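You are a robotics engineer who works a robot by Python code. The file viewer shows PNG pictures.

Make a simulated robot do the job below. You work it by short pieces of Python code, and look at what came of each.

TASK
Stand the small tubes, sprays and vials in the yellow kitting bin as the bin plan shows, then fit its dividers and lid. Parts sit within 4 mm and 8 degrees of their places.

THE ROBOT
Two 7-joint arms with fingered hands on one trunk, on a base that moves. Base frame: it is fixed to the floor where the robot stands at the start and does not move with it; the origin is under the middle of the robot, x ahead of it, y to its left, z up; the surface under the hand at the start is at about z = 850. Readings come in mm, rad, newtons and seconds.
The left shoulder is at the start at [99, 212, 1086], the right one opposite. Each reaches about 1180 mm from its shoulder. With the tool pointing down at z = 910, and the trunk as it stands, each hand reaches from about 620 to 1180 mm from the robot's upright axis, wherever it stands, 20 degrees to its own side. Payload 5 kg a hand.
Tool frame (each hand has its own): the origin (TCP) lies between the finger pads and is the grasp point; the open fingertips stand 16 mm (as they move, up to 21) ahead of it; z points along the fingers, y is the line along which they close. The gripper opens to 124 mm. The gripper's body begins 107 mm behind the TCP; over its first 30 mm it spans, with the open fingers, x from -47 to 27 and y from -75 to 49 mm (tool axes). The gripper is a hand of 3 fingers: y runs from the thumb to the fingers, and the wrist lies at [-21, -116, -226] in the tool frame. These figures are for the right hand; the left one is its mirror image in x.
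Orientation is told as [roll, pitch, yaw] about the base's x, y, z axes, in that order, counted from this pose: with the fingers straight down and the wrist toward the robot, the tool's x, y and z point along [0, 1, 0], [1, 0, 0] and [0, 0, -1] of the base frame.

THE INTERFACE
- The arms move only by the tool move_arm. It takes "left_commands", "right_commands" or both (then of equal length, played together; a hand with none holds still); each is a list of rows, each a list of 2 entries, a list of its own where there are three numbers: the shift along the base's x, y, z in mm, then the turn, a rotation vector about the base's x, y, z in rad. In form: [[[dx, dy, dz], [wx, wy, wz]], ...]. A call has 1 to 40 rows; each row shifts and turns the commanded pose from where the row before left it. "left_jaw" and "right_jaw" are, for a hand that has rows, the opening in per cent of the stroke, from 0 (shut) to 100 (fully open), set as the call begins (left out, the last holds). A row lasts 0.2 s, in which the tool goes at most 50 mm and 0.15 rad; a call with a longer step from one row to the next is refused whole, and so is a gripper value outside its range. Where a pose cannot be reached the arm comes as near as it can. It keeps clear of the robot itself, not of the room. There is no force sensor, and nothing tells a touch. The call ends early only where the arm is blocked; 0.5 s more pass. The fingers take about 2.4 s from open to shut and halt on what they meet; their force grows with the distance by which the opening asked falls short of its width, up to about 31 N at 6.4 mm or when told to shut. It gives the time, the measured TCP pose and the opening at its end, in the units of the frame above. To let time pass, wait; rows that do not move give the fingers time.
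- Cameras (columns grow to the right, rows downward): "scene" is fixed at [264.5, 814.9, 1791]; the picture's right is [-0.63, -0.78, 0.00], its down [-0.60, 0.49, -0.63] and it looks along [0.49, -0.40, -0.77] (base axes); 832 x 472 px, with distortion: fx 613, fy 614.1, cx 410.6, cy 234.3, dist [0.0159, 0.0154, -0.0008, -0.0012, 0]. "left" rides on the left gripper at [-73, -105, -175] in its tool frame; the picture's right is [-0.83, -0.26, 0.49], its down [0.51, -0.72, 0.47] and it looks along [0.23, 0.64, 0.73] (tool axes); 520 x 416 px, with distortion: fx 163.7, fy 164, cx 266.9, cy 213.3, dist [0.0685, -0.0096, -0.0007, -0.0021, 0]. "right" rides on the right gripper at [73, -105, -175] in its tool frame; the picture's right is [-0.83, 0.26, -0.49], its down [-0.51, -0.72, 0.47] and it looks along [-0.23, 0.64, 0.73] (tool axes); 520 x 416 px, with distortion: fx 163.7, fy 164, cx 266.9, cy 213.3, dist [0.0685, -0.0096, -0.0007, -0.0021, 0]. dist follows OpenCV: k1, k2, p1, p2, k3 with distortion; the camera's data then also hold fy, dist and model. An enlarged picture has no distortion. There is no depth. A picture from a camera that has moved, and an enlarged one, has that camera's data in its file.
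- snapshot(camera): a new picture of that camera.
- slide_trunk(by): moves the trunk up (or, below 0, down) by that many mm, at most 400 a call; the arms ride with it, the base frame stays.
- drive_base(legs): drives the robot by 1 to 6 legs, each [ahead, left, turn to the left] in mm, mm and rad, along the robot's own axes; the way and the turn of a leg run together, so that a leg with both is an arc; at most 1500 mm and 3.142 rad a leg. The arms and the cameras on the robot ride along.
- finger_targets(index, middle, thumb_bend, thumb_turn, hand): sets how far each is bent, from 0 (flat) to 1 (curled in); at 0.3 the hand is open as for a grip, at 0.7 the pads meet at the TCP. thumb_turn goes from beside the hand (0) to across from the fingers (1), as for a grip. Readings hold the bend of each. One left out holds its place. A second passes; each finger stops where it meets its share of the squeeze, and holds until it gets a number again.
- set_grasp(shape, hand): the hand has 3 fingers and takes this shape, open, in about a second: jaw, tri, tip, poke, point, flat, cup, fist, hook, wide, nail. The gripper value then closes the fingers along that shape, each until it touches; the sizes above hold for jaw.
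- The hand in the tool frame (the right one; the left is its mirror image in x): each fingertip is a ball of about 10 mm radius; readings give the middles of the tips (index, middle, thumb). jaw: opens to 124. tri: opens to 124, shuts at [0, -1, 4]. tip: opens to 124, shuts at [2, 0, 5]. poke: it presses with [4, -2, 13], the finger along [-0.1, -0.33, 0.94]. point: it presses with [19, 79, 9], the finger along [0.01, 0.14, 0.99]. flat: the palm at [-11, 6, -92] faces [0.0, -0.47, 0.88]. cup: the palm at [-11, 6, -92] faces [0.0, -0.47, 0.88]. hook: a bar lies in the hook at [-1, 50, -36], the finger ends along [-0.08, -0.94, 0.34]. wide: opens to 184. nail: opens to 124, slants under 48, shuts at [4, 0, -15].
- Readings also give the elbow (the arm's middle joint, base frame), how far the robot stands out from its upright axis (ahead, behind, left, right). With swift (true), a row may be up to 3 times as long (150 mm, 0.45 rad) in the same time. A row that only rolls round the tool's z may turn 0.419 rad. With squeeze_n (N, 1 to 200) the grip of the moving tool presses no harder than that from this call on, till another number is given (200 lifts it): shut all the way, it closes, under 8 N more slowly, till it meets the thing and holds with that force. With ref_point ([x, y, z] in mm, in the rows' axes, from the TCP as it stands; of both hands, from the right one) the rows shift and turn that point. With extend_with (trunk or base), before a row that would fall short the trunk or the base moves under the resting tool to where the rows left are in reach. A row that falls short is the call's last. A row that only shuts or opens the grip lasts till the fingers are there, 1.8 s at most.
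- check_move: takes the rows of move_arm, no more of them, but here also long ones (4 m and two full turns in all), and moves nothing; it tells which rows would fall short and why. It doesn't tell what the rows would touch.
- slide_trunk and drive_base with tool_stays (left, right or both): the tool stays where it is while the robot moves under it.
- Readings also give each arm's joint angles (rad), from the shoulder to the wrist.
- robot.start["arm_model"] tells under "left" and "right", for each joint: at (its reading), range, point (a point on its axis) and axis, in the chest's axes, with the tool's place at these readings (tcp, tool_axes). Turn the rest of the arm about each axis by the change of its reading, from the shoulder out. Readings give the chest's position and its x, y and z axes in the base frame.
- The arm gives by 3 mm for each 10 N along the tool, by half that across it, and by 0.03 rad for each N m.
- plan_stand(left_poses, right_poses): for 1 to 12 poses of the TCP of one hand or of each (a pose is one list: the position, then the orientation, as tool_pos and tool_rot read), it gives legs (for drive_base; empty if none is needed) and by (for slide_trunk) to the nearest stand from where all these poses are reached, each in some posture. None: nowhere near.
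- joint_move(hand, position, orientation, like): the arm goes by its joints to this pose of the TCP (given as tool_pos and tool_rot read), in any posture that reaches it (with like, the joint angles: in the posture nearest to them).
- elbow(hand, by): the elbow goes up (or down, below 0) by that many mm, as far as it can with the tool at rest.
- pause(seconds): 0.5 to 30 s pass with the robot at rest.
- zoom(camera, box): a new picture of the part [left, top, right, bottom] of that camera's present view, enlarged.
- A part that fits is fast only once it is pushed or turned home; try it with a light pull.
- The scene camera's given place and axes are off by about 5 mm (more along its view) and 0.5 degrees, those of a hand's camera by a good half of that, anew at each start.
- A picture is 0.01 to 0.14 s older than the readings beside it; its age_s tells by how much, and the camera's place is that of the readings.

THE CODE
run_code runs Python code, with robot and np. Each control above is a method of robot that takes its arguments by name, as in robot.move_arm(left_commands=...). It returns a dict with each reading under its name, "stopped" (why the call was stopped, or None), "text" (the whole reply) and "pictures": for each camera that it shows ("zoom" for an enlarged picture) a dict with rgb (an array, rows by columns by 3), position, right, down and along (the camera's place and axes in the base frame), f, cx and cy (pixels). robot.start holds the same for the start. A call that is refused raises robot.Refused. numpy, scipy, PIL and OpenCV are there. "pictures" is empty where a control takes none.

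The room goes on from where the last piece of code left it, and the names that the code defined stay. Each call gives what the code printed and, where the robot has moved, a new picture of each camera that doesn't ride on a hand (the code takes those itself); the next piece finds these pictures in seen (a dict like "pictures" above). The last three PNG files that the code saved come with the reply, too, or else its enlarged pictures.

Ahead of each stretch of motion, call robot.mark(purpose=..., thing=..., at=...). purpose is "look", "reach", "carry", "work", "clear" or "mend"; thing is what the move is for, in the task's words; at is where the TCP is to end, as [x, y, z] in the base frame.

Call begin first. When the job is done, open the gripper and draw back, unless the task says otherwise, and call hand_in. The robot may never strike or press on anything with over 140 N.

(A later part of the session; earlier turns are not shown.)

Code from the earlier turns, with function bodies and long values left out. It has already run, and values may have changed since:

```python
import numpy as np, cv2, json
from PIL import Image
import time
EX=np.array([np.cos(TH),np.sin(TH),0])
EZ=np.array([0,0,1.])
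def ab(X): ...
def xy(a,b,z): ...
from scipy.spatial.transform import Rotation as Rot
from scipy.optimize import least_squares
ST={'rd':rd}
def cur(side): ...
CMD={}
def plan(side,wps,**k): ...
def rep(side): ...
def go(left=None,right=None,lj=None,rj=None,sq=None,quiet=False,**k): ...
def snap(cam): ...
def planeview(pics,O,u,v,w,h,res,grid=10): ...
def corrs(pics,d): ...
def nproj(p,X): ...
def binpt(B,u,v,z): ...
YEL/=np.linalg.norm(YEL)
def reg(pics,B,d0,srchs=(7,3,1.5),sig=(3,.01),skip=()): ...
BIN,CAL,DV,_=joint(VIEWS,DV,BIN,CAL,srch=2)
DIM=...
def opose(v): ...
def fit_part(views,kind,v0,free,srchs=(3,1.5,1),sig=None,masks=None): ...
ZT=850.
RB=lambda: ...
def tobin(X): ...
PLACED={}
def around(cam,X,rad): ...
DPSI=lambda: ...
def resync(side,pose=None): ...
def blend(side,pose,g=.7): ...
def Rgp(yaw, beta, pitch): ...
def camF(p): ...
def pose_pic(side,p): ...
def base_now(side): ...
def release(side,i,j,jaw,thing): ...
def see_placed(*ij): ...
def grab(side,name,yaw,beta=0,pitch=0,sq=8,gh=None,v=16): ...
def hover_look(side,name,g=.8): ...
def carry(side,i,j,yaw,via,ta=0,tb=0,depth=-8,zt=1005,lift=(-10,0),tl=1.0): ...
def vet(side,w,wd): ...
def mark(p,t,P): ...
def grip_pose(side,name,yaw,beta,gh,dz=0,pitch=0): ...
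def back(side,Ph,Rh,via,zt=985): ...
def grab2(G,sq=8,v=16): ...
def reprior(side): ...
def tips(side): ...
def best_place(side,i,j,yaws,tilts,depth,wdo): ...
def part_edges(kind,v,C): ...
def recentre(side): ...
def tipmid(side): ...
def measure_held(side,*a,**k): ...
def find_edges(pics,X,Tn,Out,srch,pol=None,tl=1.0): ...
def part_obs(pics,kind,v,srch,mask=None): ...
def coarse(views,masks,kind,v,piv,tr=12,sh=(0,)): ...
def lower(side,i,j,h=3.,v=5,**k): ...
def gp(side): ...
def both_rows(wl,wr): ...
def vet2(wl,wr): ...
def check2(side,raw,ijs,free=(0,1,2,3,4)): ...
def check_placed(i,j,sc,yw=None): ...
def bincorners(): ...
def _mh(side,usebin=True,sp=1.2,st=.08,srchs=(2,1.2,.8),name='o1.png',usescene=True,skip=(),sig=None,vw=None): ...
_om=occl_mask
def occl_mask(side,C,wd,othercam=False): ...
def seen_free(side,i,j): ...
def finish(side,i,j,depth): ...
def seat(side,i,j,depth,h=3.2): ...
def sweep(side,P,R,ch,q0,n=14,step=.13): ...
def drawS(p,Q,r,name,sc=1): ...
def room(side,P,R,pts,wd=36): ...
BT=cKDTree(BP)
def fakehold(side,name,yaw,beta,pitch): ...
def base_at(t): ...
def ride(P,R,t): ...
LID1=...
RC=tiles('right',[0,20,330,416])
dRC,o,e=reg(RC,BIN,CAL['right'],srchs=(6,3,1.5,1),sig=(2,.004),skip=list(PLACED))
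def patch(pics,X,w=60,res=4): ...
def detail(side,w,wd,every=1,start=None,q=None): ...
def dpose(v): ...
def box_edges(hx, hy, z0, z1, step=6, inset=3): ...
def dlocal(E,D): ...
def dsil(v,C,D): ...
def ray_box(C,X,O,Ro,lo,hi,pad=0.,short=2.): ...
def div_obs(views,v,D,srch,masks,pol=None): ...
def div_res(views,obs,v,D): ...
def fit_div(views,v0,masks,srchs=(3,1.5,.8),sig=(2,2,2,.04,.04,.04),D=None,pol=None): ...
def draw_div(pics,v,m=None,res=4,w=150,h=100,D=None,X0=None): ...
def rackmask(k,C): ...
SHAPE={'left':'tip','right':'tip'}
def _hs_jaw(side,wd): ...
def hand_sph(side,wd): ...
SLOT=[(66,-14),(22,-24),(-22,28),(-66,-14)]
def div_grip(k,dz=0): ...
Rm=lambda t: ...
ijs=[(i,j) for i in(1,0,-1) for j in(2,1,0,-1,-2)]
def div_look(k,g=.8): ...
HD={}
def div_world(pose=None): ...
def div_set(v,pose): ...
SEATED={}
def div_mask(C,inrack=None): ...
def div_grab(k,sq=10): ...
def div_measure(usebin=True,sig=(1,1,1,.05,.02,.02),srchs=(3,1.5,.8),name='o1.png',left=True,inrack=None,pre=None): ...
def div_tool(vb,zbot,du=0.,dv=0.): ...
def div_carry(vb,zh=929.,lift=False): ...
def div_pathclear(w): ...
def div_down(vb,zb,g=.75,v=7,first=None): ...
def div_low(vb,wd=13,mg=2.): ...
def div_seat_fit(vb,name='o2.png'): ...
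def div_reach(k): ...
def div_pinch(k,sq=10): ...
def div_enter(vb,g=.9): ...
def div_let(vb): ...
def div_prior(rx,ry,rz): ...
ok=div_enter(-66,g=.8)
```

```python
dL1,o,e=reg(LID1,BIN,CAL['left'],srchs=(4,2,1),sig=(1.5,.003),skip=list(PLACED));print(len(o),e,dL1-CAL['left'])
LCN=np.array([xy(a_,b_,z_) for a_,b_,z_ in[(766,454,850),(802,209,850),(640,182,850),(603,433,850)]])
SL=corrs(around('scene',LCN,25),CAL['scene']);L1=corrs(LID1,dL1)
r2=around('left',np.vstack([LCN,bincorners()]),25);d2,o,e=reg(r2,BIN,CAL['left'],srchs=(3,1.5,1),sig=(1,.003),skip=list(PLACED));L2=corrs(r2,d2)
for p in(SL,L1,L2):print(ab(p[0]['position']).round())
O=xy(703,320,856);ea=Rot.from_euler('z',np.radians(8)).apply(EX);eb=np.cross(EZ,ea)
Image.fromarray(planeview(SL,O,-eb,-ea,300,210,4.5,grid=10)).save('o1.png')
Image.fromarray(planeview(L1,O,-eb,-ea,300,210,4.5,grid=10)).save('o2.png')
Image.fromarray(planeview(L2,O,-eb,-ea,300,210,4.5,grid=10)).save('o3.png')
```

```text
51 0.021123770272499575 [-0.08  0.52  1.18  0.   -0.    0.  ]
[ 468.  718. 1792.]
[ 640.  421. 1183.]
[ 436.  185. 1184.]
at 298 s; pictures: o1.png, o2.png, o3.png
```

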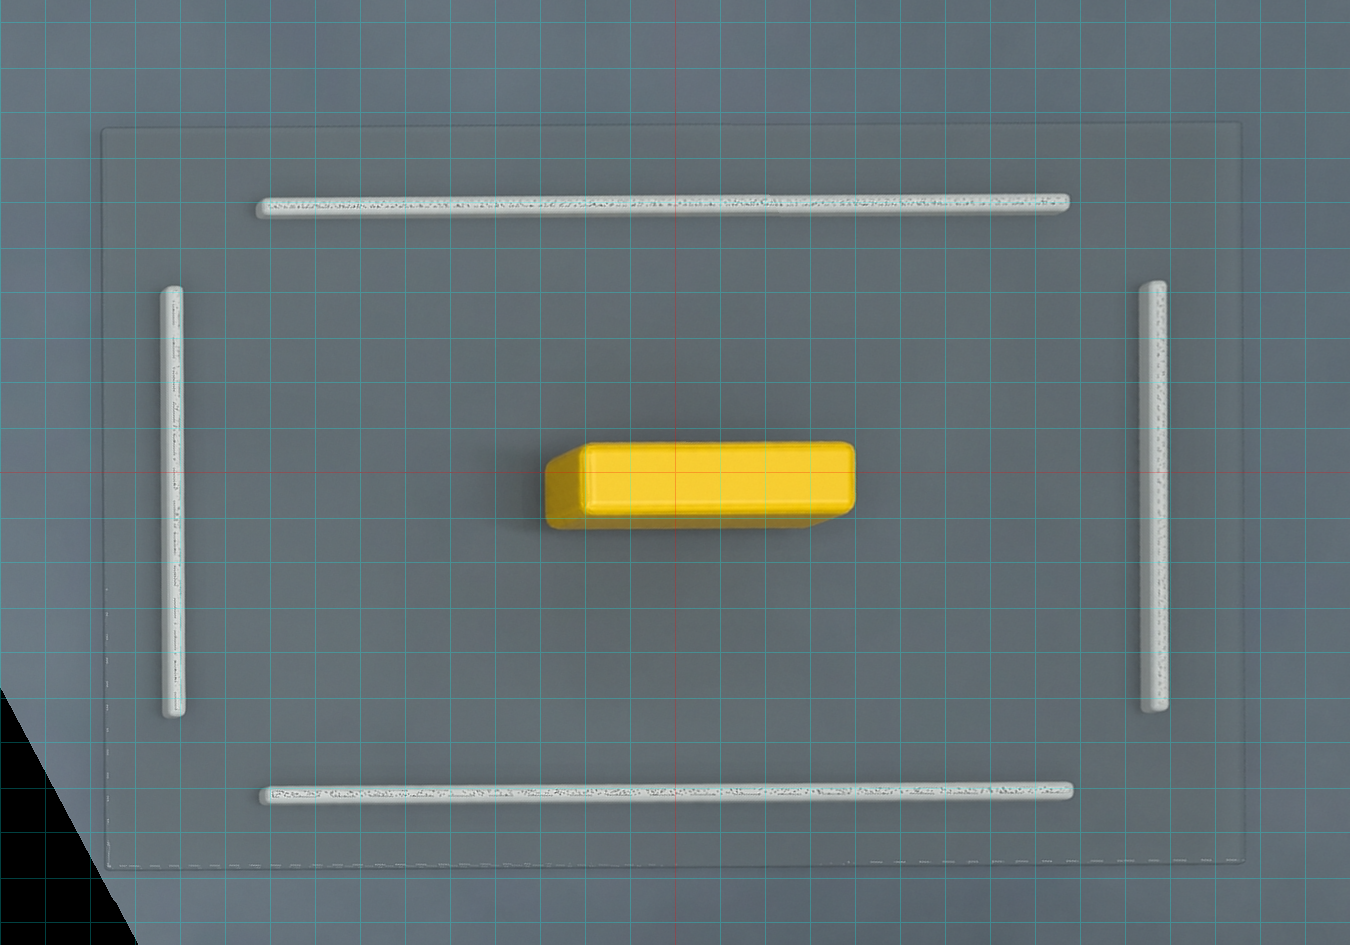

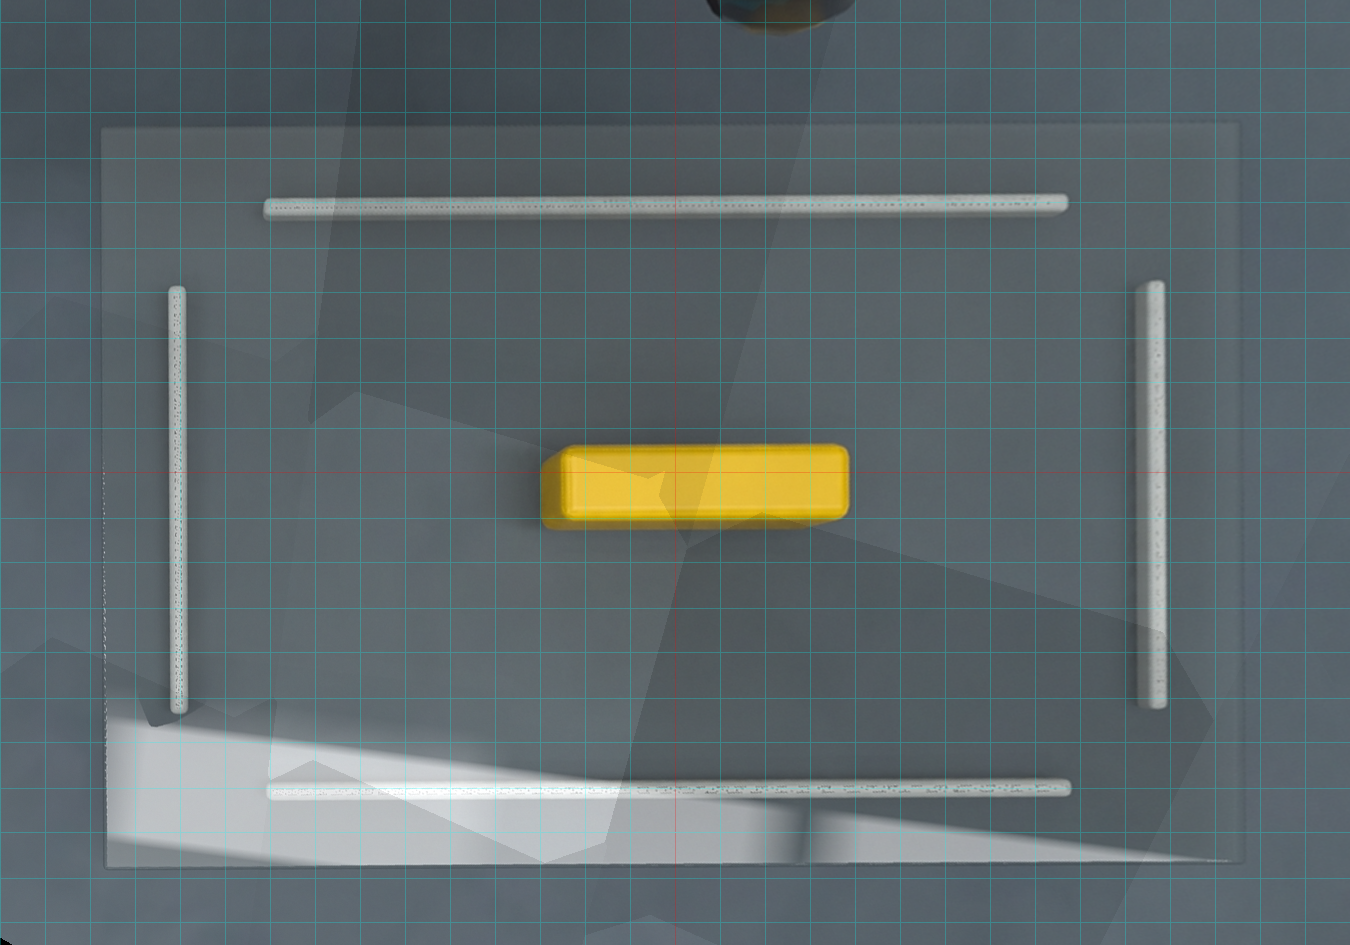

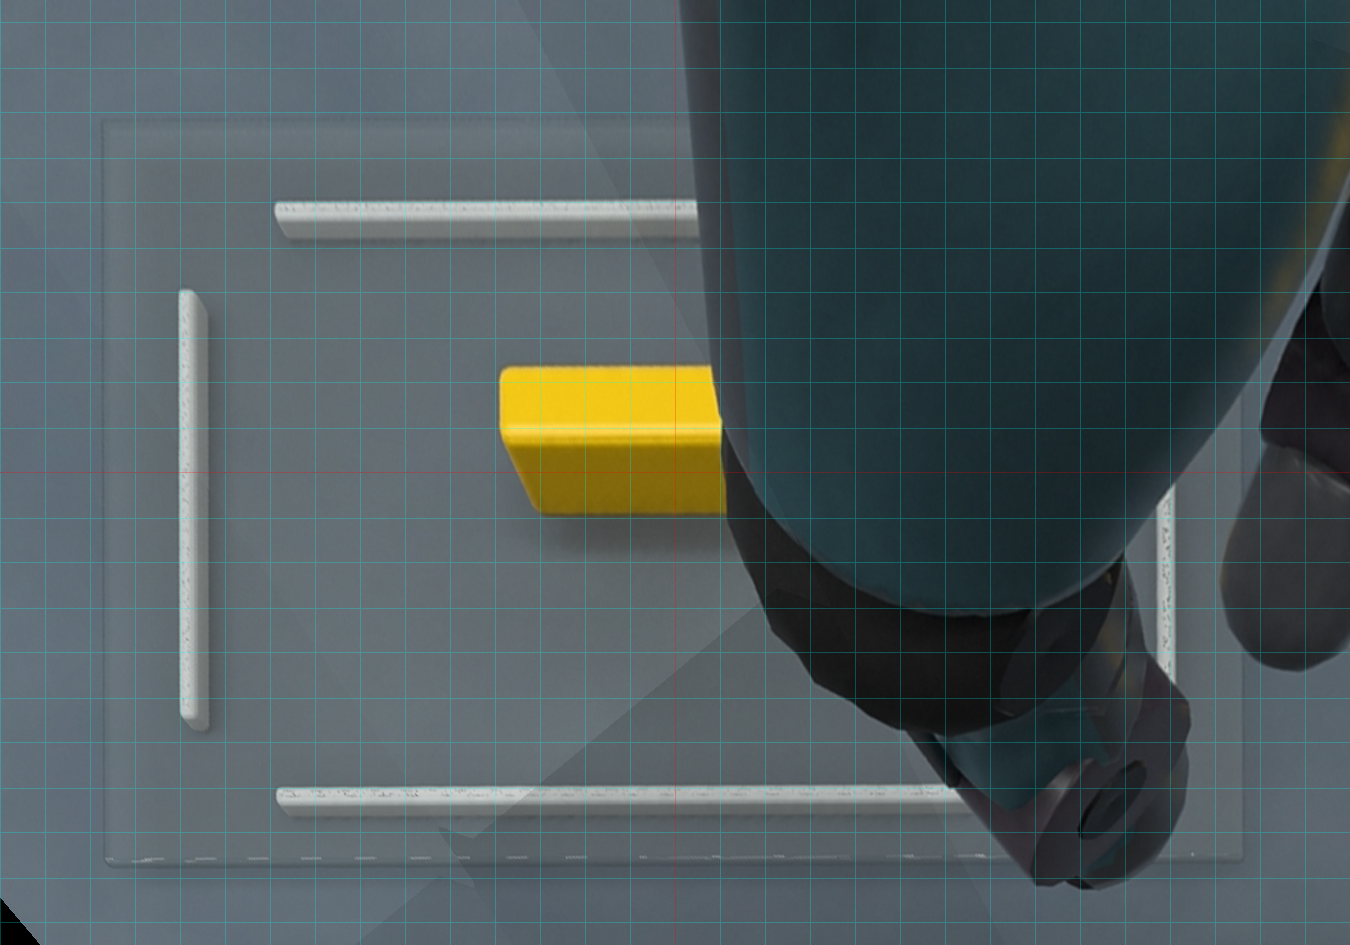

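```python
LP=dict(xr=65.3,yr=109.2,hw=2.,hr=6.,Ly=89.,Lx=47.5,hx=8.,hy=30.,hb=9.,ht=28.,px=82.1,py=126.2,tp=3.,rr=1.,rh=2.5)
def lid_boxes(p):
    B=[]
    for s in(-1,1):
        B.append((np.array([s*p['xr'],0,p['hr']/2]),np.array([p['hw'],p['Ly'],p['hr']/2]),p['rr']))
        B.append((np.array([0,s*p['yr'],p['hr']/2]),np.array([p['Lx'],p['hw'],p['hr']/2]),p['rr']))
    B.append((np.array([0,0,(p['hb']+p['ht'])/2]),np.array([p['hx'],p['hy'],(p['ht']-p['hb'])/2]),p['rh']))
    B.append((np.array([0,0,p['hr']+p['tp']/2]),np.array([p['px'],p['py'],p['tp']/2]),.5))
    return B
LE=np.vstack([np.c_[e,np.full(len(e),k)] for k,(c,h,r) in enumerate(lid_boxes(LP)) for e in [box_edges(h[0],h[1],-h[2],h[2],step=[10,8,10,8,4,14][k],inset=3.5 if k==4 else 2.5)]])
LE=LE[~((LE[:,5]==1)&(LE[:,12]!=4))]
def lid_pts(v,p,C,idx):
    O,Ro=dpose(v);B=lid_boxes(p);E=LE[idx];k=E[:,12].astype(int)
    c=np.array([b[0] for b in B])[k];h=np.array([b[1] for b in B])[k];r=np.array([b[2] for b in B])[k][:,None]
    X=O+(c+E[:,:3]*(h-r*(1-E[:,3:6])))@Ro.T;V=C-X;V/=np.linalg.norm(V,axis=1)[:,None]
    Tn=E[:,3:6]@Ro.T;Out=np.cross(Tn,V);Out/=np.linalg.norm(Out,axis=1)[:,None]+1e-9;Out*=np.sign((Out*((E[:,6:9]+E[:,9:12])@Ro.T)).sum(1))[:,None]
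    sil=((E[:,6:9]@Ro.T)*V).sum(1)*((E[:,9:12]@Ro.T)*V).sum(1)<0
    return X+r*Out,Tn,Out,sil,k
WH=np.ones(3)/np.sqrt(3)
def lid_obs(views,v,p,srch,masks,use=(0,1,2,3,4)):
    out=[];O,Ro=dpose(v);B=lid_boxes(p)
    for pics,m in zip(views,masks):
        C=pics[0]['position'];idx=np.arange(len(LE));X,Tn,Out,sil,k=lid_pts(v,p,C,idx);ok=sil&np.isin(k,use)
        ok&=(k==4)|~ray_box(C,X,O,Ro,B[4][0]-B[4][1],B[4][0]+B[4][1],pad=1.5)
        if m:ok&=m(X)
        idx=idx[ok];pol=[(-YEL if kk==4 else (None if kk==5 else -RIBPOL)) for kk in k[ok]]
        o=find_edges(pics,X[ok],Tn[ok],Out[ok],srch,pol,tl=1.5);o[:,0]=idx[o[:,0].astype(int)];out.append((o,len(idx)))
    return out
RIBPOL=WH
def lid_res(views,obs,v,p):
    r=[]
    for pics,(o,_) in zip(views,obs):
        if len(o)==0:r.append(np.zeros(0));continue
        X=lid_pts(v,p,pics[0]['position'],o[:,0].astype(int))[0];uv,z=nproj(pics[0],X);r.append(((uv-o[:,1:3])*o[:,3:5]).sum(1)*z)
    return r
def fit_lid(views,v0,masks,srchs=(3,1.5,.8),sig=(2,2,2,.04,.04,.04),free=(),use=(0,1,2,3,4)):
    x0=np.r_[v0,[LP[k] for k in free]];x=x0.copy();sg=np.r_[sig,[2.]*len(free)];mk=lambda x:{**LP,**dict(zip(free,x[6:]))}
    for s in srchs:
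        obs=lid_obs(views,x[:6],mk(x),s,masks,use)
        x=least_squares(lambda x:np.r_[np.concatenate(lid_res(views,obs,x[:6],mk(x)))/.3,(x-x0)/sg],x,loss='cauchy',x_scale=[1,1,1,.01,.01,.01]+[1]*len(free)).x
    r=lid_res(views,obs,x[:6],mk(x));return x[:6],mk(x),[(int((np.abs(a)<.4).sum()),n) for a,(_,n) in zip(r,obs)]
def draw_lid(pics,v,m=None,res=2.5,w=300,h=230,X0=None,p=None):
    p=p or LP;O,Ro=dpose(v);Xc=O if X0 is None else X0;C=pics[0]['position'];n=Xc-C;dd=np.linalg.norm(n);n/=dd;u=np.cross(n,EZ);u/=np.linalg.norm(u);vv=np.cross(n,u)
    im=planeview(pics,Xc,u,vv,w,h,res,grid=0);X,_,_,sil,k=lid_pts(v,p,C,np.arange(len(LE)));X=X[sil];ok=m(X) if m else np.ones(len(X),bool)
    Y=C+(X-C)*(dd/((X-C)@n))[:,None]-Xc
    for y,g in zip(Y,ok):cv2.circle(im,(int(round((y@u+w/2)*res*8)),int(round((y@vv+h/2)*res*8))),9,(255,0,0) if g else (0,200,255),-1,cv2.LINE_AA,3)
    return im
print(YEL)
v0=np.r_[O-ea*5.0+eb*.3+[0,0,ZT-856],0,0,np.radians(8.3-DPSI())]
def handmask(side,C,wd,pad=3):
    P,R=cur(side);S=hand_sph(side,wd)[:-3];Q=P+S[:,:3]@R.T;r=S[:,3]+pad+np.clip(-S[:,2]-30,0,40)*.15
    def m(X):
        D=X-C;n=np.linalg.norm(D,axis=1);D=D/n[:,None];t=(Q-C)@D.T;d=np.sqrt(np.maximum(((Q-C)**2).sum(1)[:,None]-t*t,0))
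        return ~((d<r[:,None])&(t<n[None]-3)&(t>40)).any(0)
    return m
VL=[SL,L1,L2,corrs(RC,dRC)];ML=[None,None,handmask('left',L2[0]['position'],15),None]
vL,p_,q=fit_lid(VL,v0,ML,srchs=(3,2,1.2,.8),sig=(2,2,.2,.002,.002,.04),free=('xr','yr','hw','hr','Ly','Lx','hx','hy','hb','ht','rr','rh'))
print(ab(vL[:3]).round(1),np.degrees(vL[3:]).round(2),q,{k:round(float(x),2) for k,x in p_.items()});LP.update(p_)
vL,p_,q=fit_lid(VL,vL,ML,srchs=(2,1.2,.8),sig=(.1,.1,.1,.001,.001,.001),free=('px','py','tp'),use=(0,1,2,3,4,5));print(q,{k:round(float(p_[k]),2) for k in('px','py','tp')});LP.update(p_)
Image.fromarray(np.vstack([np.hstack([draw_lid(VL[i],vL,ML[i]) for i in ii]) for ii in((0,1),(2,3))])).save('o1.png')
```

```text
[ 0.71  0.57 -0.42]
[697.7 320.3 849.1] [0.04 0.03 7.72] [(152, 170), (150, 170), (15, 54), (126, 170)] {'xr': 65.39, 'yr': 109.45, 'hw': 1.85, 'hr': 5.99, 'Ly': 89.65, 'Lx': 47.67, 'hx': 7.86, 'hy': 29.8, 'hb': 9.54, 'ht': 30.88, 'px': 82.1, 'py': 126.2, 'tp': 3.0, 'rr': 1.01, 'rh': 2.45}
[(207, 232), (183, 232), (16, 86), (160, 232)] {'px': 81.9, 'py': 125.8, 'tp': 3.14}
at 298 s; pictures: o1.png
```

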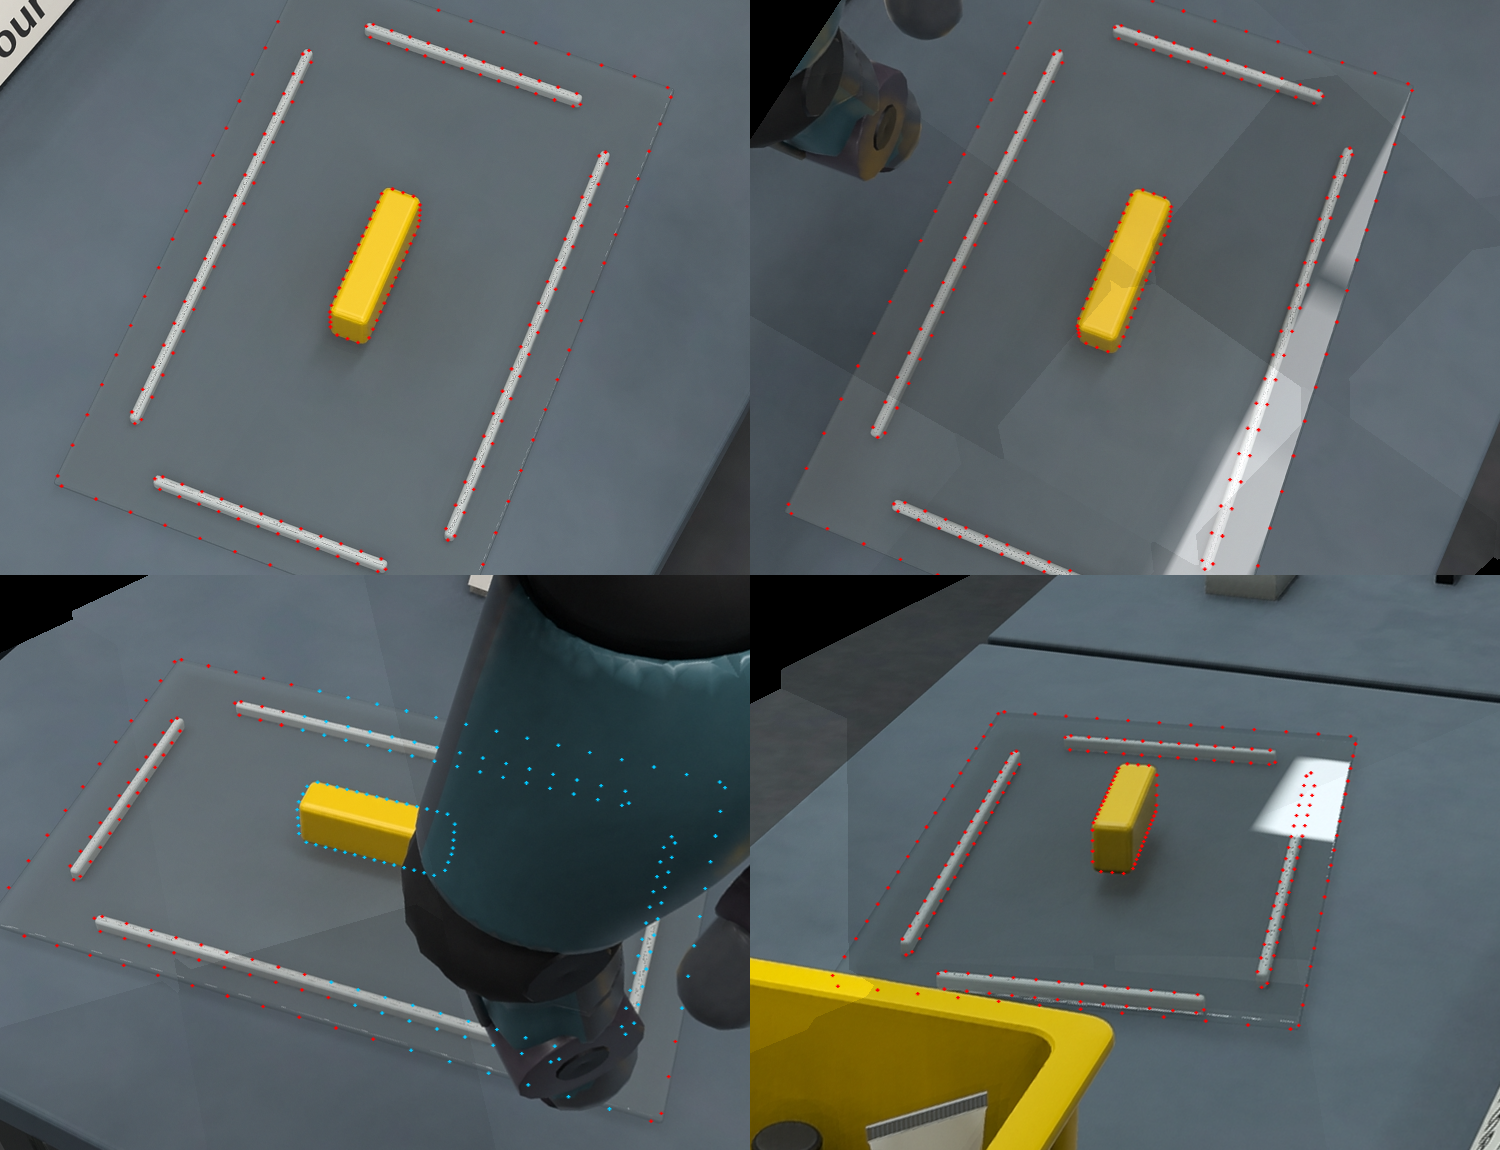

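```python
OL,RL=dpose(vL);yl=np.degrees(vL[5])+DPSI();print(yl)
Rlid=Rgp(yl,0,0);Plid=OL+EZ*(9+13.5+4.3)+Rlid[:,1]*.8-Rlid[:,0]*1.5;print(ab(Plid))
P,R=CMD['right'];Pr,Rr=xy(790,-325,1025),Rgp(55,0,0)
wr=[(P+[0,0,16],R,14),(P+xy(8,-15,50),R,32),(Pr,Rr,42)]
wl=[(Plid+xy(-20,-18,95),Rlid,30),(Plid+[0,0,55],Rlid,26),(Plid+[0,0,28],Rlid,16)]
SHAPE['left']='jaw'
detail('right',wr,14,every=2);detail('left',wl,60,every=2)
print(robot.check_move(left_commands=plan('left',wl))['text'],robot.check_move(right_commands=plan('right',wr))['text'])
SHAPE['left']='tip'
```

```text
8.288507262150514
[698.66 318.86 875.88]
0 [ 685. -121.  941.] 91 room [169. 421.  29.  49.] w 8.2 m 0.15 el [ 739. -691. 1165.]
2 [ 696. -142.  980.] 89 room [183. 428.  29.  49.] w 33.1 m 0.12 el [ 732. -712. 1191.]
4 [ 728. -205.  999.] 78 room [191. 448.  41.  57.] w 53.2 m 0.08 el [ 690. -772. 1239.]
6 [ 764. -273. 1014.] 65 room [224. 426.  36.  40.] w 97.8 m 0.07 el [ 638. -820. 1293.]
8 [ 790. -325. 1025.] 55 room [255. 395.  22.  40.] w 96.0 m 0.09 el [ 598. -844. 1328.]
0 [ 576.  203. 1008.] -27 room [285. 590.  41.  36.] w 118.7 m 0.4 el [  58.  393. 1293.]
2 [618. 243. 993.] -13 room [246. 547.  41.  36.] w 127.9 m 0.48 el [  83.  395. 1279.]
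4 [659. 282. 978.] 2 room [206. 507.  28.  22.] w 112.9 m 0.57 el [ 114.  396. 1263.]
6 [690. 311. 948.] 8 room [167. 476.  28.  22.] w 82.9 m 0.68 el [ 142.  394. 1241.]
8 [699. 319. 912.] 8 room [143. 467.  28.  22.] w 46.8 m 0.73 el [ 151.  390. 1218.]
9 [699. 319. 904.] 8 room [139. 467.  28.  22.] w 38.9 m 0.74 el [ 151.  389. 1211.]
every row is in reach
left fingertips at the last pose, as now bent (base frame): [[605.0, 499.0, 898.0], [580.0, 505.0, 960.0], [572.0, 487.0, 900.0]] every row is in reach
right fingertips at the last pose, as now bent (base frame): [[847.0, -86.0, 1022.0], [869.0, -93.0, 1022.0], [844.0, -119.0, 1024.0]]
at 298 s; pictures: scene
```

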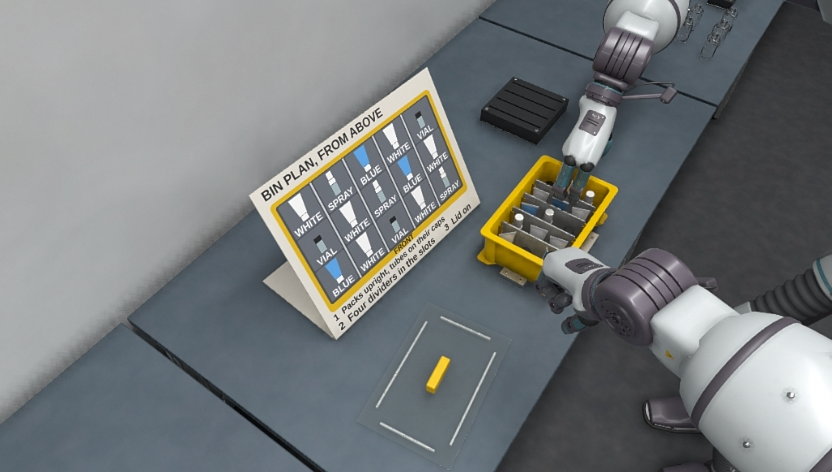

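```python
Pr,Rr=xy(850,-285,1020),Rgp(65,0,0);P,R=CMD['right']
wr=[(P+[0,0,16],R,14),(P+xy(12,-12,50),R,32),(Pr,Rr,36)]
detail('right',wr,14,every=3)
mark('reach','lid',Plid)
ST['rd']=robot.set_grasp(shape='jaw',hand='left');SHAPE['left']='jaw'
resync('left',pose_pic('left',snap('left')));blend('left',cur('left'),.5)
wl=[(Plid+xy(-20,-18,95),Rlid,30),(Plid+[0,0,55],Rlid,26),(Plid+[0,0,22],Rlid,16),(Plid+[0,0,1],Rlid,9)]
go(left=wl,right=wr,lj=30)
time.sleep(.5)
def lidX(v):
    O,Ro=dpose(v);return np.array([O+Ro@[x,y,5] for x in(-82,0,82) for y in(-126,0,126)])
raw=around('left',lidX(vL),15);pc=corrs(raw,CAL['left']);pose=pose_pic('left',raw[0]);m=handmask('left',pc[0]['position'],37)
v1,_,q=fit_lid([pc],vL,[m],srchs=(3,1.5,.8),sig=(1.5,1.5,1.5,.004,.004,.006))
print(q,'hand-world',ab(v1[:3]-vL[:3]).round(1),np.degrees(v1[3:]-vL[3:]).round(2),'handle in hand',(pose[1].T@(v1[:3]+EZ*31-pose[0])).round(1),ST['rd']['left_fingertips'])
Image.fromarray(draw_lid(pc,v1,m,res=4,w=300,h=230)).save('o1.png')
```

```text
0 [ 685. -121.  941.] 91 room [169. 421.  29.  49.] w 8.2 m 0.15 el [ 739. -691. 1165.]
3 [ 720. -156.  990.] 87 room [172. 431.  41.  57.] w 42.7 m 0.15 el [ 724. -727. 1205.]
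6 [ 791. -227. 1006.] 75 room [168. 401.  41.  46.] w 65.5 m 0.21 el [ 683. -780. 1251.]
9 [ 850. -285. 1020.] 65 room [193. 339.  22.  40.] w 85.6 m 0.28 el [ 653. -808. 1280.]
left ab [698.8 320.  876.2] yaw 8.4 z-axis [-0.   0.1] gap 37.1 tips [[-7.5, 28.3, 5.3], [-0.2, -29.8, 4.8]] elbow [ 166.  390. 1248.] err [ 0.1  1.2 -0.7]
right ab [ 851.8 -285.6 1023.6] yaw 64.9 z-axis [-0.1  0.2] gap 14.8 tips [[8.2, 17.0, 4.9], [-0.5, -17.5, 2.6]] elbow [ 655. -809. 1278.] err [ 1.8 -0.6  3.6]
[(92, 110)] hand-world [ 0.8  0.5 -0.5] [ 0.01 -0.31  0.02] handle in hand [ 0.8  0.2 -2.4] [[-7.5, 28.3, 5.3], [15.1, 28.1, 4.2], [-0.2, -29.8, 4.8]]
at 303 s; pictures: scene, o1.png
```

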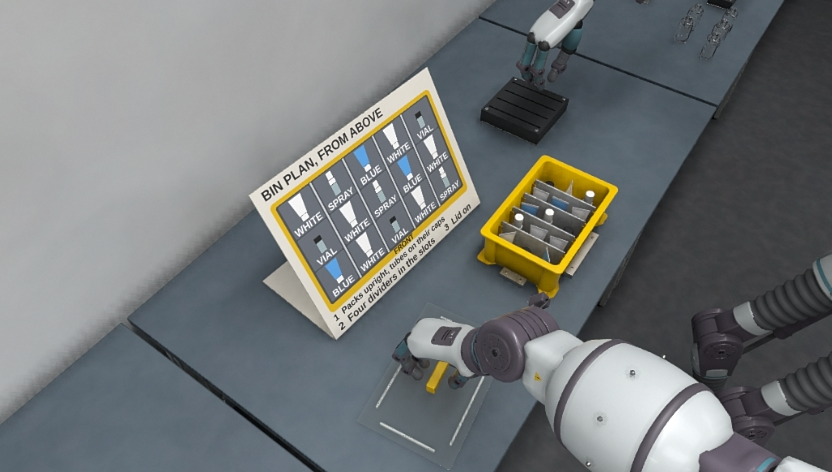

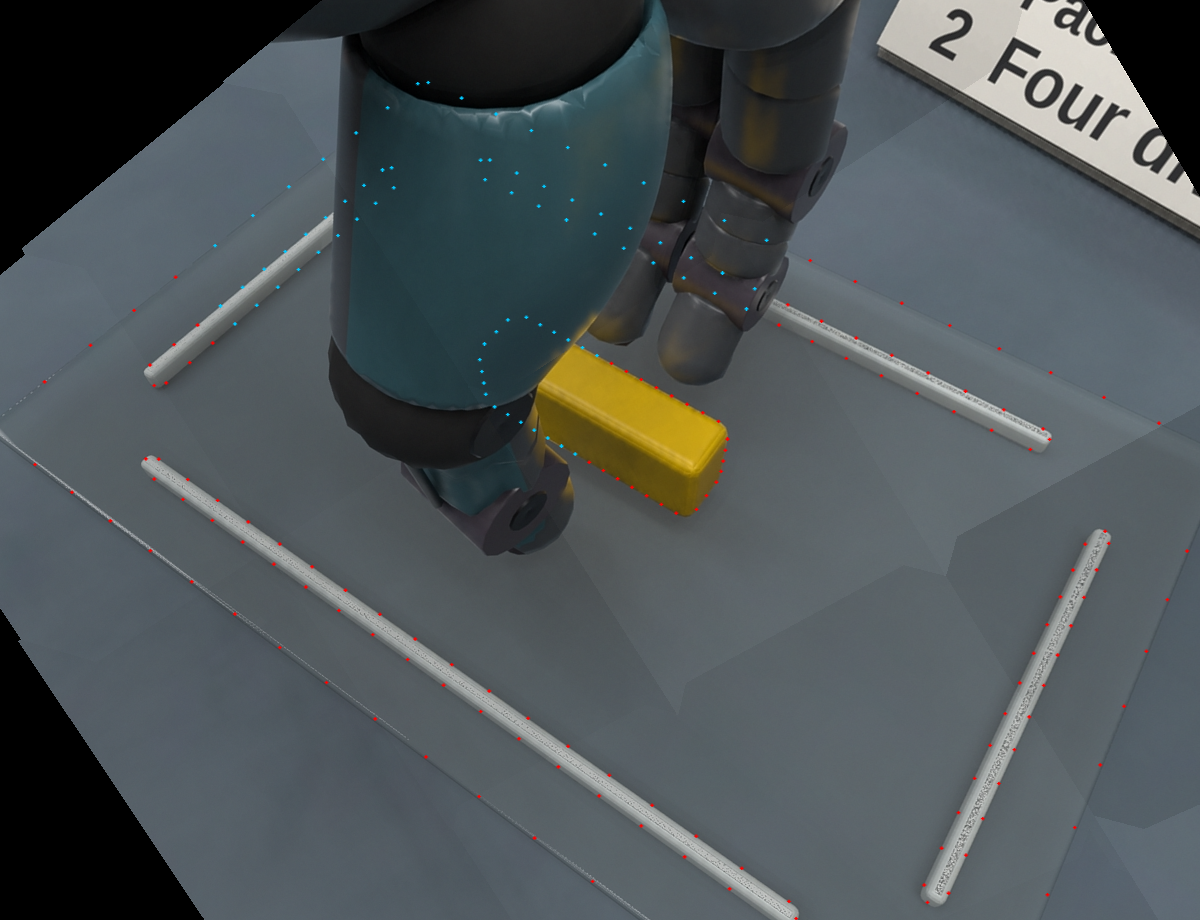

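```python
RW=around('right',bincorners(),35);dRW,o,e=reg(RW,BIN,CAL['right'],srchs=(4,2,1),sig=(1.5,.003),skip=list(PLACED));print(len(o),e)
rw=corrs(RW,dRW);sc=corrs(around('scene',bincorners(),30),CAL['scene'])
def viewof(pics,Xc,w,h,res):
    n=Xc-pics[0]['position'];n/=np.linalg.norm(n);u=np.cross(n,EZ);u/=np.linalg.norm(u);return planeview(pics,Xc,u,np.cross(n,u),w,h,res,grid=0)
Image.fromarray(np.hstack([viewof(p,binpt(BIN,0,0,915),260,250,3.4) for p in(sc,rw)])).save('o2.png')
def divocc(C):
    def m(X):
        ok=np.ones(len(X),bool)
        for v in SEATED.values(): ok&=~ray_box(C,X,*dpose(v),[-64.3,-1.5,-65],[64.3,1.5,0],pad=1.)
        return ok
    return m
def check3(views,ijs):
    for i,j in ijs:
        kind,y0=PLACED.pop((i,j));v=np.r_[binpt(BIN,i*42,j*44,853.4),0,0,y0+DPSI()];ms=[]
        for p in views:
            C=p[0]['position'];a_=_om('right',C,15);b_=divocc(C);ms.append(lambda X,L=None,tag=None,a_=a_,b_=b_:a_(X)&b_(X))
        PLACED[(i,j)]=(kind,y0)
        v2,q,_=fit_part(views,kind,v,[0,1,2,3,4]+([5] if kind=='tube' else []),srchs=(3,2,1.2,.8),masks=ms,sig=[1.5,1.5,1,.03,.03,10])
        ax=RB().T@opose(v2)[1][:,2];b=tobin(v2[:3])[0]-[i*42,j*44,0]
        print((i,j),kind,'base',b.round(1),'mid',(b+ax*DIM[kind]['H']/2)[:2].round(1),'tilt',np.degrees(ax)[:2].round(1),q)
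check3([rw,sc],ijs)
for vb in(66,22,-22,-66):
    v0=SEATED.pop(vb);ms=[]
    for p in(rw,sc):
        m0=div_mask(p[0]['position']);ms.append(lambda X,m0=m0:m0(X)&(X[:,2]>910))
    v,q,_=fit_div([rw,sc],v0,ms,srchs=(2,1.2,.8),sig=(1,1,2,.003,.03,.01));SEATED[vb]=v;print(vb,tobin(v[:3])[0].round(1),np.degrees(v[3:]).round(2),q)
```

```text
60 0.03080561940332477
(1, 2) tube base [ -0.2  -0.2 853.7] mid [-0.2 -0.3] tilt [-0.  -0.2] [(14, 14), (15, 15)]
(1, 1) spray base [  0.4   0.2 853.6] mid [0.4 0.2] tilt [ 0.  -0.1] [(17, 17), (19, 19)]
(1, 0) tube base [ -0.1   0.3 853.5] mid [-0.3  0.5] tilt [-0.2  0.3] [(14, 14), (14, 15)]
(1, -1) tube base [ -0.6  -0.3 853.5] mid [-0.5 -0.6] tilt [ 0.1 -0.5] [(14, 15), (15, 15)]
(1, -2) vial base [  0.2  -0.6 853.3] mid [ 0.4 -0.8] tilt [ 0.5 -0.3] [(10, 11), (12, 12)]
(0, 2) vial base [ -0.4   1.4 854.2] mid [-0.7  1.6] tilt [-0.6  0.7] [(7, 9), (10, 10)]
(0, 1) tube base [  0.2  -0.3 853.9] mid [ 0.2 -0.7] tilt [-0.1 -0.8] [(13, 13), (16, 16)]
(0, 0) spray base [  1.3   0.1 853.6] mid [ 1.4 -0.1] tilt [ 0.3 -0.3] [(17, 17), (19, 19)]
(0, -1) tube base [ -0.   -0.2 853.5] mid [-0.1 -0.5] tilt [-0.1 -0.4] [(14, 15), (15, 15)]
(0, -2) tube base [  0.5   0.  854.5] mid [ 0.  -0.1] tilt [-0.9 -0.3] [(4, 4), (4, 4)]
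(-1, 2) tube base [  0.4  -0.5 853.4] mid [ 0.6 -0.5] tilt [ 0.4 -0. ] [(14, 14), (14, 14)]
(-1, 1) tube base [  0.9   0.2 853.6] mid [0.8 0.4] tilt [-0.2  0.3] [(12, 14), (16, 16)]
(-1, 0) vial base [ -0.3  -0.7 853.3] mid [-0.2 -1. ] tilt [ 0.1 -0.6] [(8, 9), (12, 12)]
(-1, -1) tube base [ -0.3  -0.6 853.9] mid [-0.6 -1. ] tilt [-0.6 -0.7] [(12, 15), (15, 15)]
(-1, -2) spray base [  1.1   0.3 853.7] mid [1.2 0.4] tilt [0.1 0.1] [(19, 19), (18, 18)]
66 [  0.3  66.2 918.5] [0.   0.03 0.08] [(25, 25), (24, 24)]
22 [  1.6  22.3 918.4] [ 0.    0.07 -0.07] [(25, 25), (22, 24)]
-22 [  1.6 -22.2 918.4] [ 0.   -0.01  0.14] [(25, 25), (23, 24)]
-66 [  0.7 -66.2 918.5] [ 0.   -0.03 -0.35] [(25, 25), (23, 24)]
at 303 s; pictures: o2.png
```

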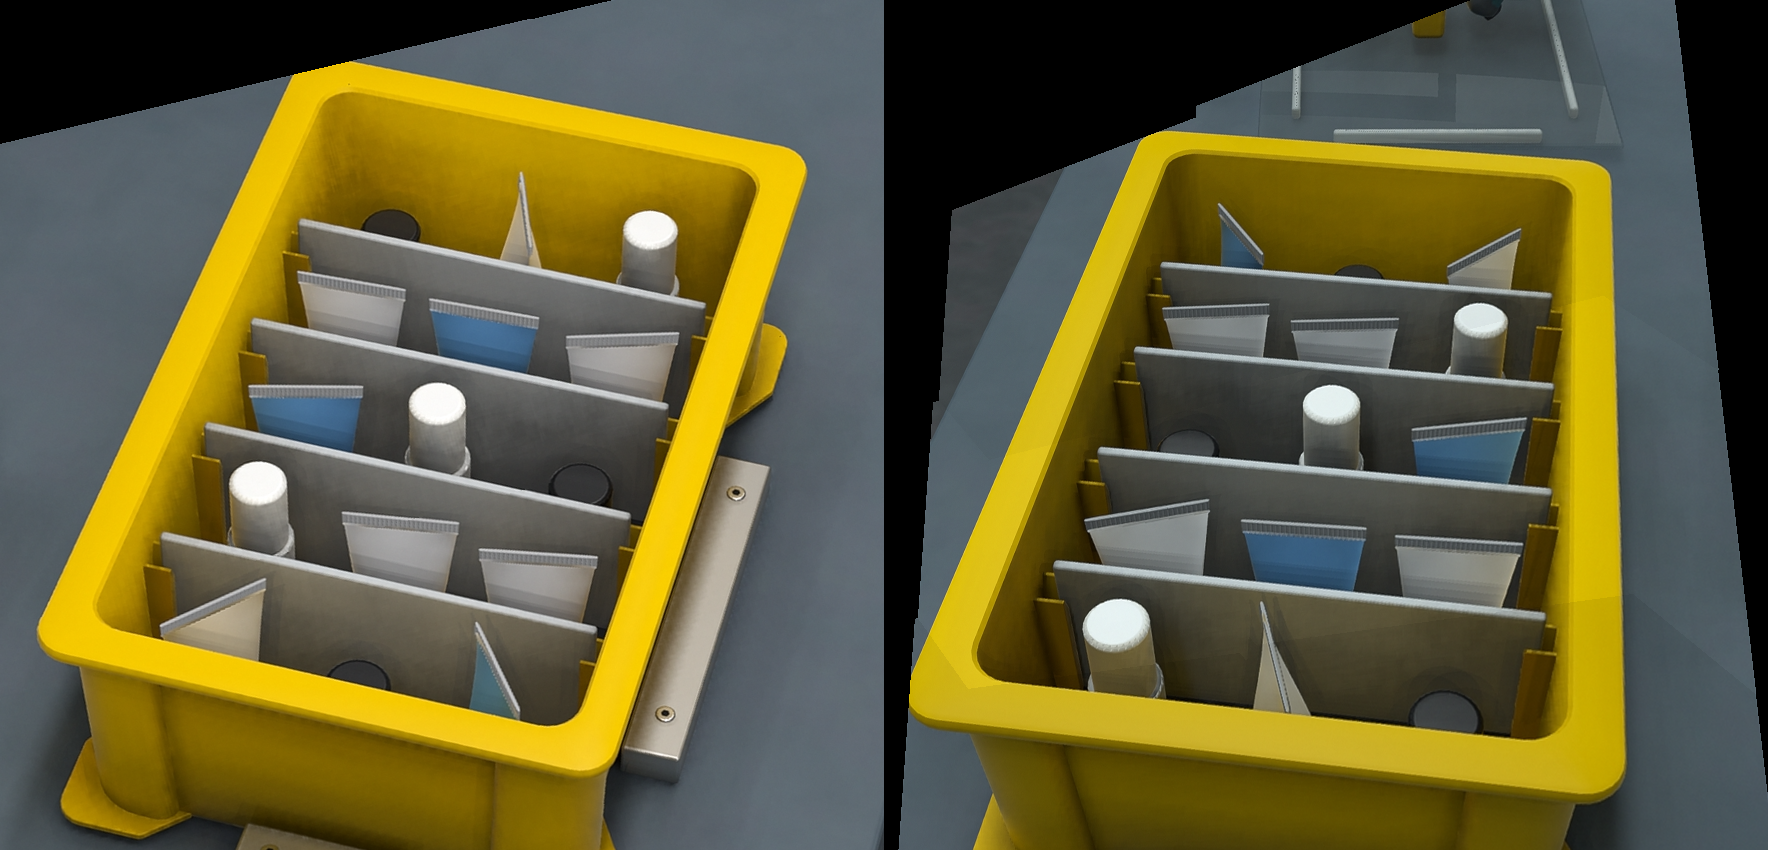

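```python
HL={}
def lid_set(v,pose):
    O,Ro=dpose(v);HL.update(O=pose[1].T@(O-pose[0]),R=pose[1].T@Ro,pose=pose,v=v)
def lid_world(pose=None):
    P,R=pose or cur('left');return np.r_[P+R@HL['O'],Rot.from_matrix(RB().T@R@HL['R']).as_rotvec()]
ST['rd']=robot.move_arm(left_commands=[[[0,0,0],[0,0,0]]],left_jaw=0.,squeeze_n=28);rep('left');print(ST['rd']['left_fingertips'])
time.sleep(.7)
raw=around('left',lidX(vL),15);pc=corrs(raw,CAL['left']);pose=pose_pic('left',raw[0]);m=handmask('left',pc[0]['position'],16)
v1,_,q=fit_lid([pc],vL,[m],srchs=(4,2,1.2,.8),sig=(2,2,1.5,.006,.006,.03))
print(q,'moved',ab(v1[:3]-vL[:3]).round(1),np.degrees(v1[3:]-vL[3:]).round(2));lid_set(v1,pose);print(HL['O'])
Image.fromarray(draw_lid(pc,v1,m,res=4,w=300,h=230)).save('o1.png')
def lid_tool(z,du=0,dv=0):
    R=RB()@HL['R'].T;return binpt(BIN,du,dv,z)-R@HL['O'],R
P,R=CMD['left'];Ph,Rh=lid_tool(947)
wl=[(P+[0,0,12],R,7),(P+[0,0,45],R,20),(xy(698,280,985),R,36),(Ph+xy(0,25,22),Rh,42),(Ph+[0,0,12],Rh,20),(Ph,Rh,9)]
detail('left',wl,16,every=2)
Pp,Rp=P,R
for dp,dr in plan('left',wl):
    Pp=Pp+dp;Rp=Rot.from_rotvec(dr).as_matrix()@Rp;v=lid_world((Pp,Rp));X=lidX(v)-[0,0,5];Q=tobin(X);print(round(Q[:,1].min()),round(Q[:,2].min()),round(BT.query(X)[0].min()),end=' | ')
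```

```text
left ab [698.6 319.7 875.8] yaw 8.4 z-axis [-0.   0.1] gap 11.2 tips [[-9.5, 12.8, 4.5], [-1.0, -18.7, 3.1]] elbow [ 166.  390. 1248.] err [-0.1  0.9 -1.1]
[[-9.5, 12.8, 4.5], [15.7, 12.9, 5.5], [-1.0, -18.7, 3.1]]
[(91, 109)] moved [-0.7  0.6 -0.6] [ 0.04 -0.34  0.09]
[ 1.24 -1.   28.2 ]
0 [699. 319. 880.] 8 room [149. 477.  28.  26.] w 15.3 m 0.76 el [ 166.  392. 1244.]
2 [699. 319. 903.] 8 room [156. 477.  28.  26.] w 38.1 m 0.74 el [ 158.  392. 1240.]
4 [698. 300. 952.] 8 room [178. 477.  28.  26.] w 87.4 m 0.67 el [ 152.  394. 1248.]
6 [698. 243. 986.] 7 room [189. 478.  28.  26.] w 121.4 m 0.56 el [ 163.  393. 1250.]
8 [699. 162. 990.] 5 room [184. 478.  28.  26.] w 89.0 m 0.45 el [ 195.  387. 1238.]
10 [700.  81. 993.] 3 room [179. 479.  28.  26.] w 45.7 m 0.37 el [ 241.  376. 1225.]
12 [701.  -1. 996.] 1 room [174. 479.  28.  26.] w 58.3 m 0.32 el [ 298.  355. 1213.]
14 [701. -50. 988.] 1 room [167. 479.  28.  26.] w 49.4 m 0.3 el [ 335.  335. 1200.]
16 [701. -56. 975.] 1 room [161. 479.  27.  26.] w 37.5 m 0.31 el [ 338.  331. 1190.]
238 852 76 | 238 860 77 | 238 874 80 | 234 897 89 | 220 924 101 | 197 948 111 | 164 958 114 | 124 960 113 | 85 961 112 | 46 963 111 | 6 964 110 | -33 966 113 | -72 968 120 | -103 966 117 | -120 960 112 | -126 951 108 | -126 947 106 |
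at 304 s; pictures: scene, o1.png
```

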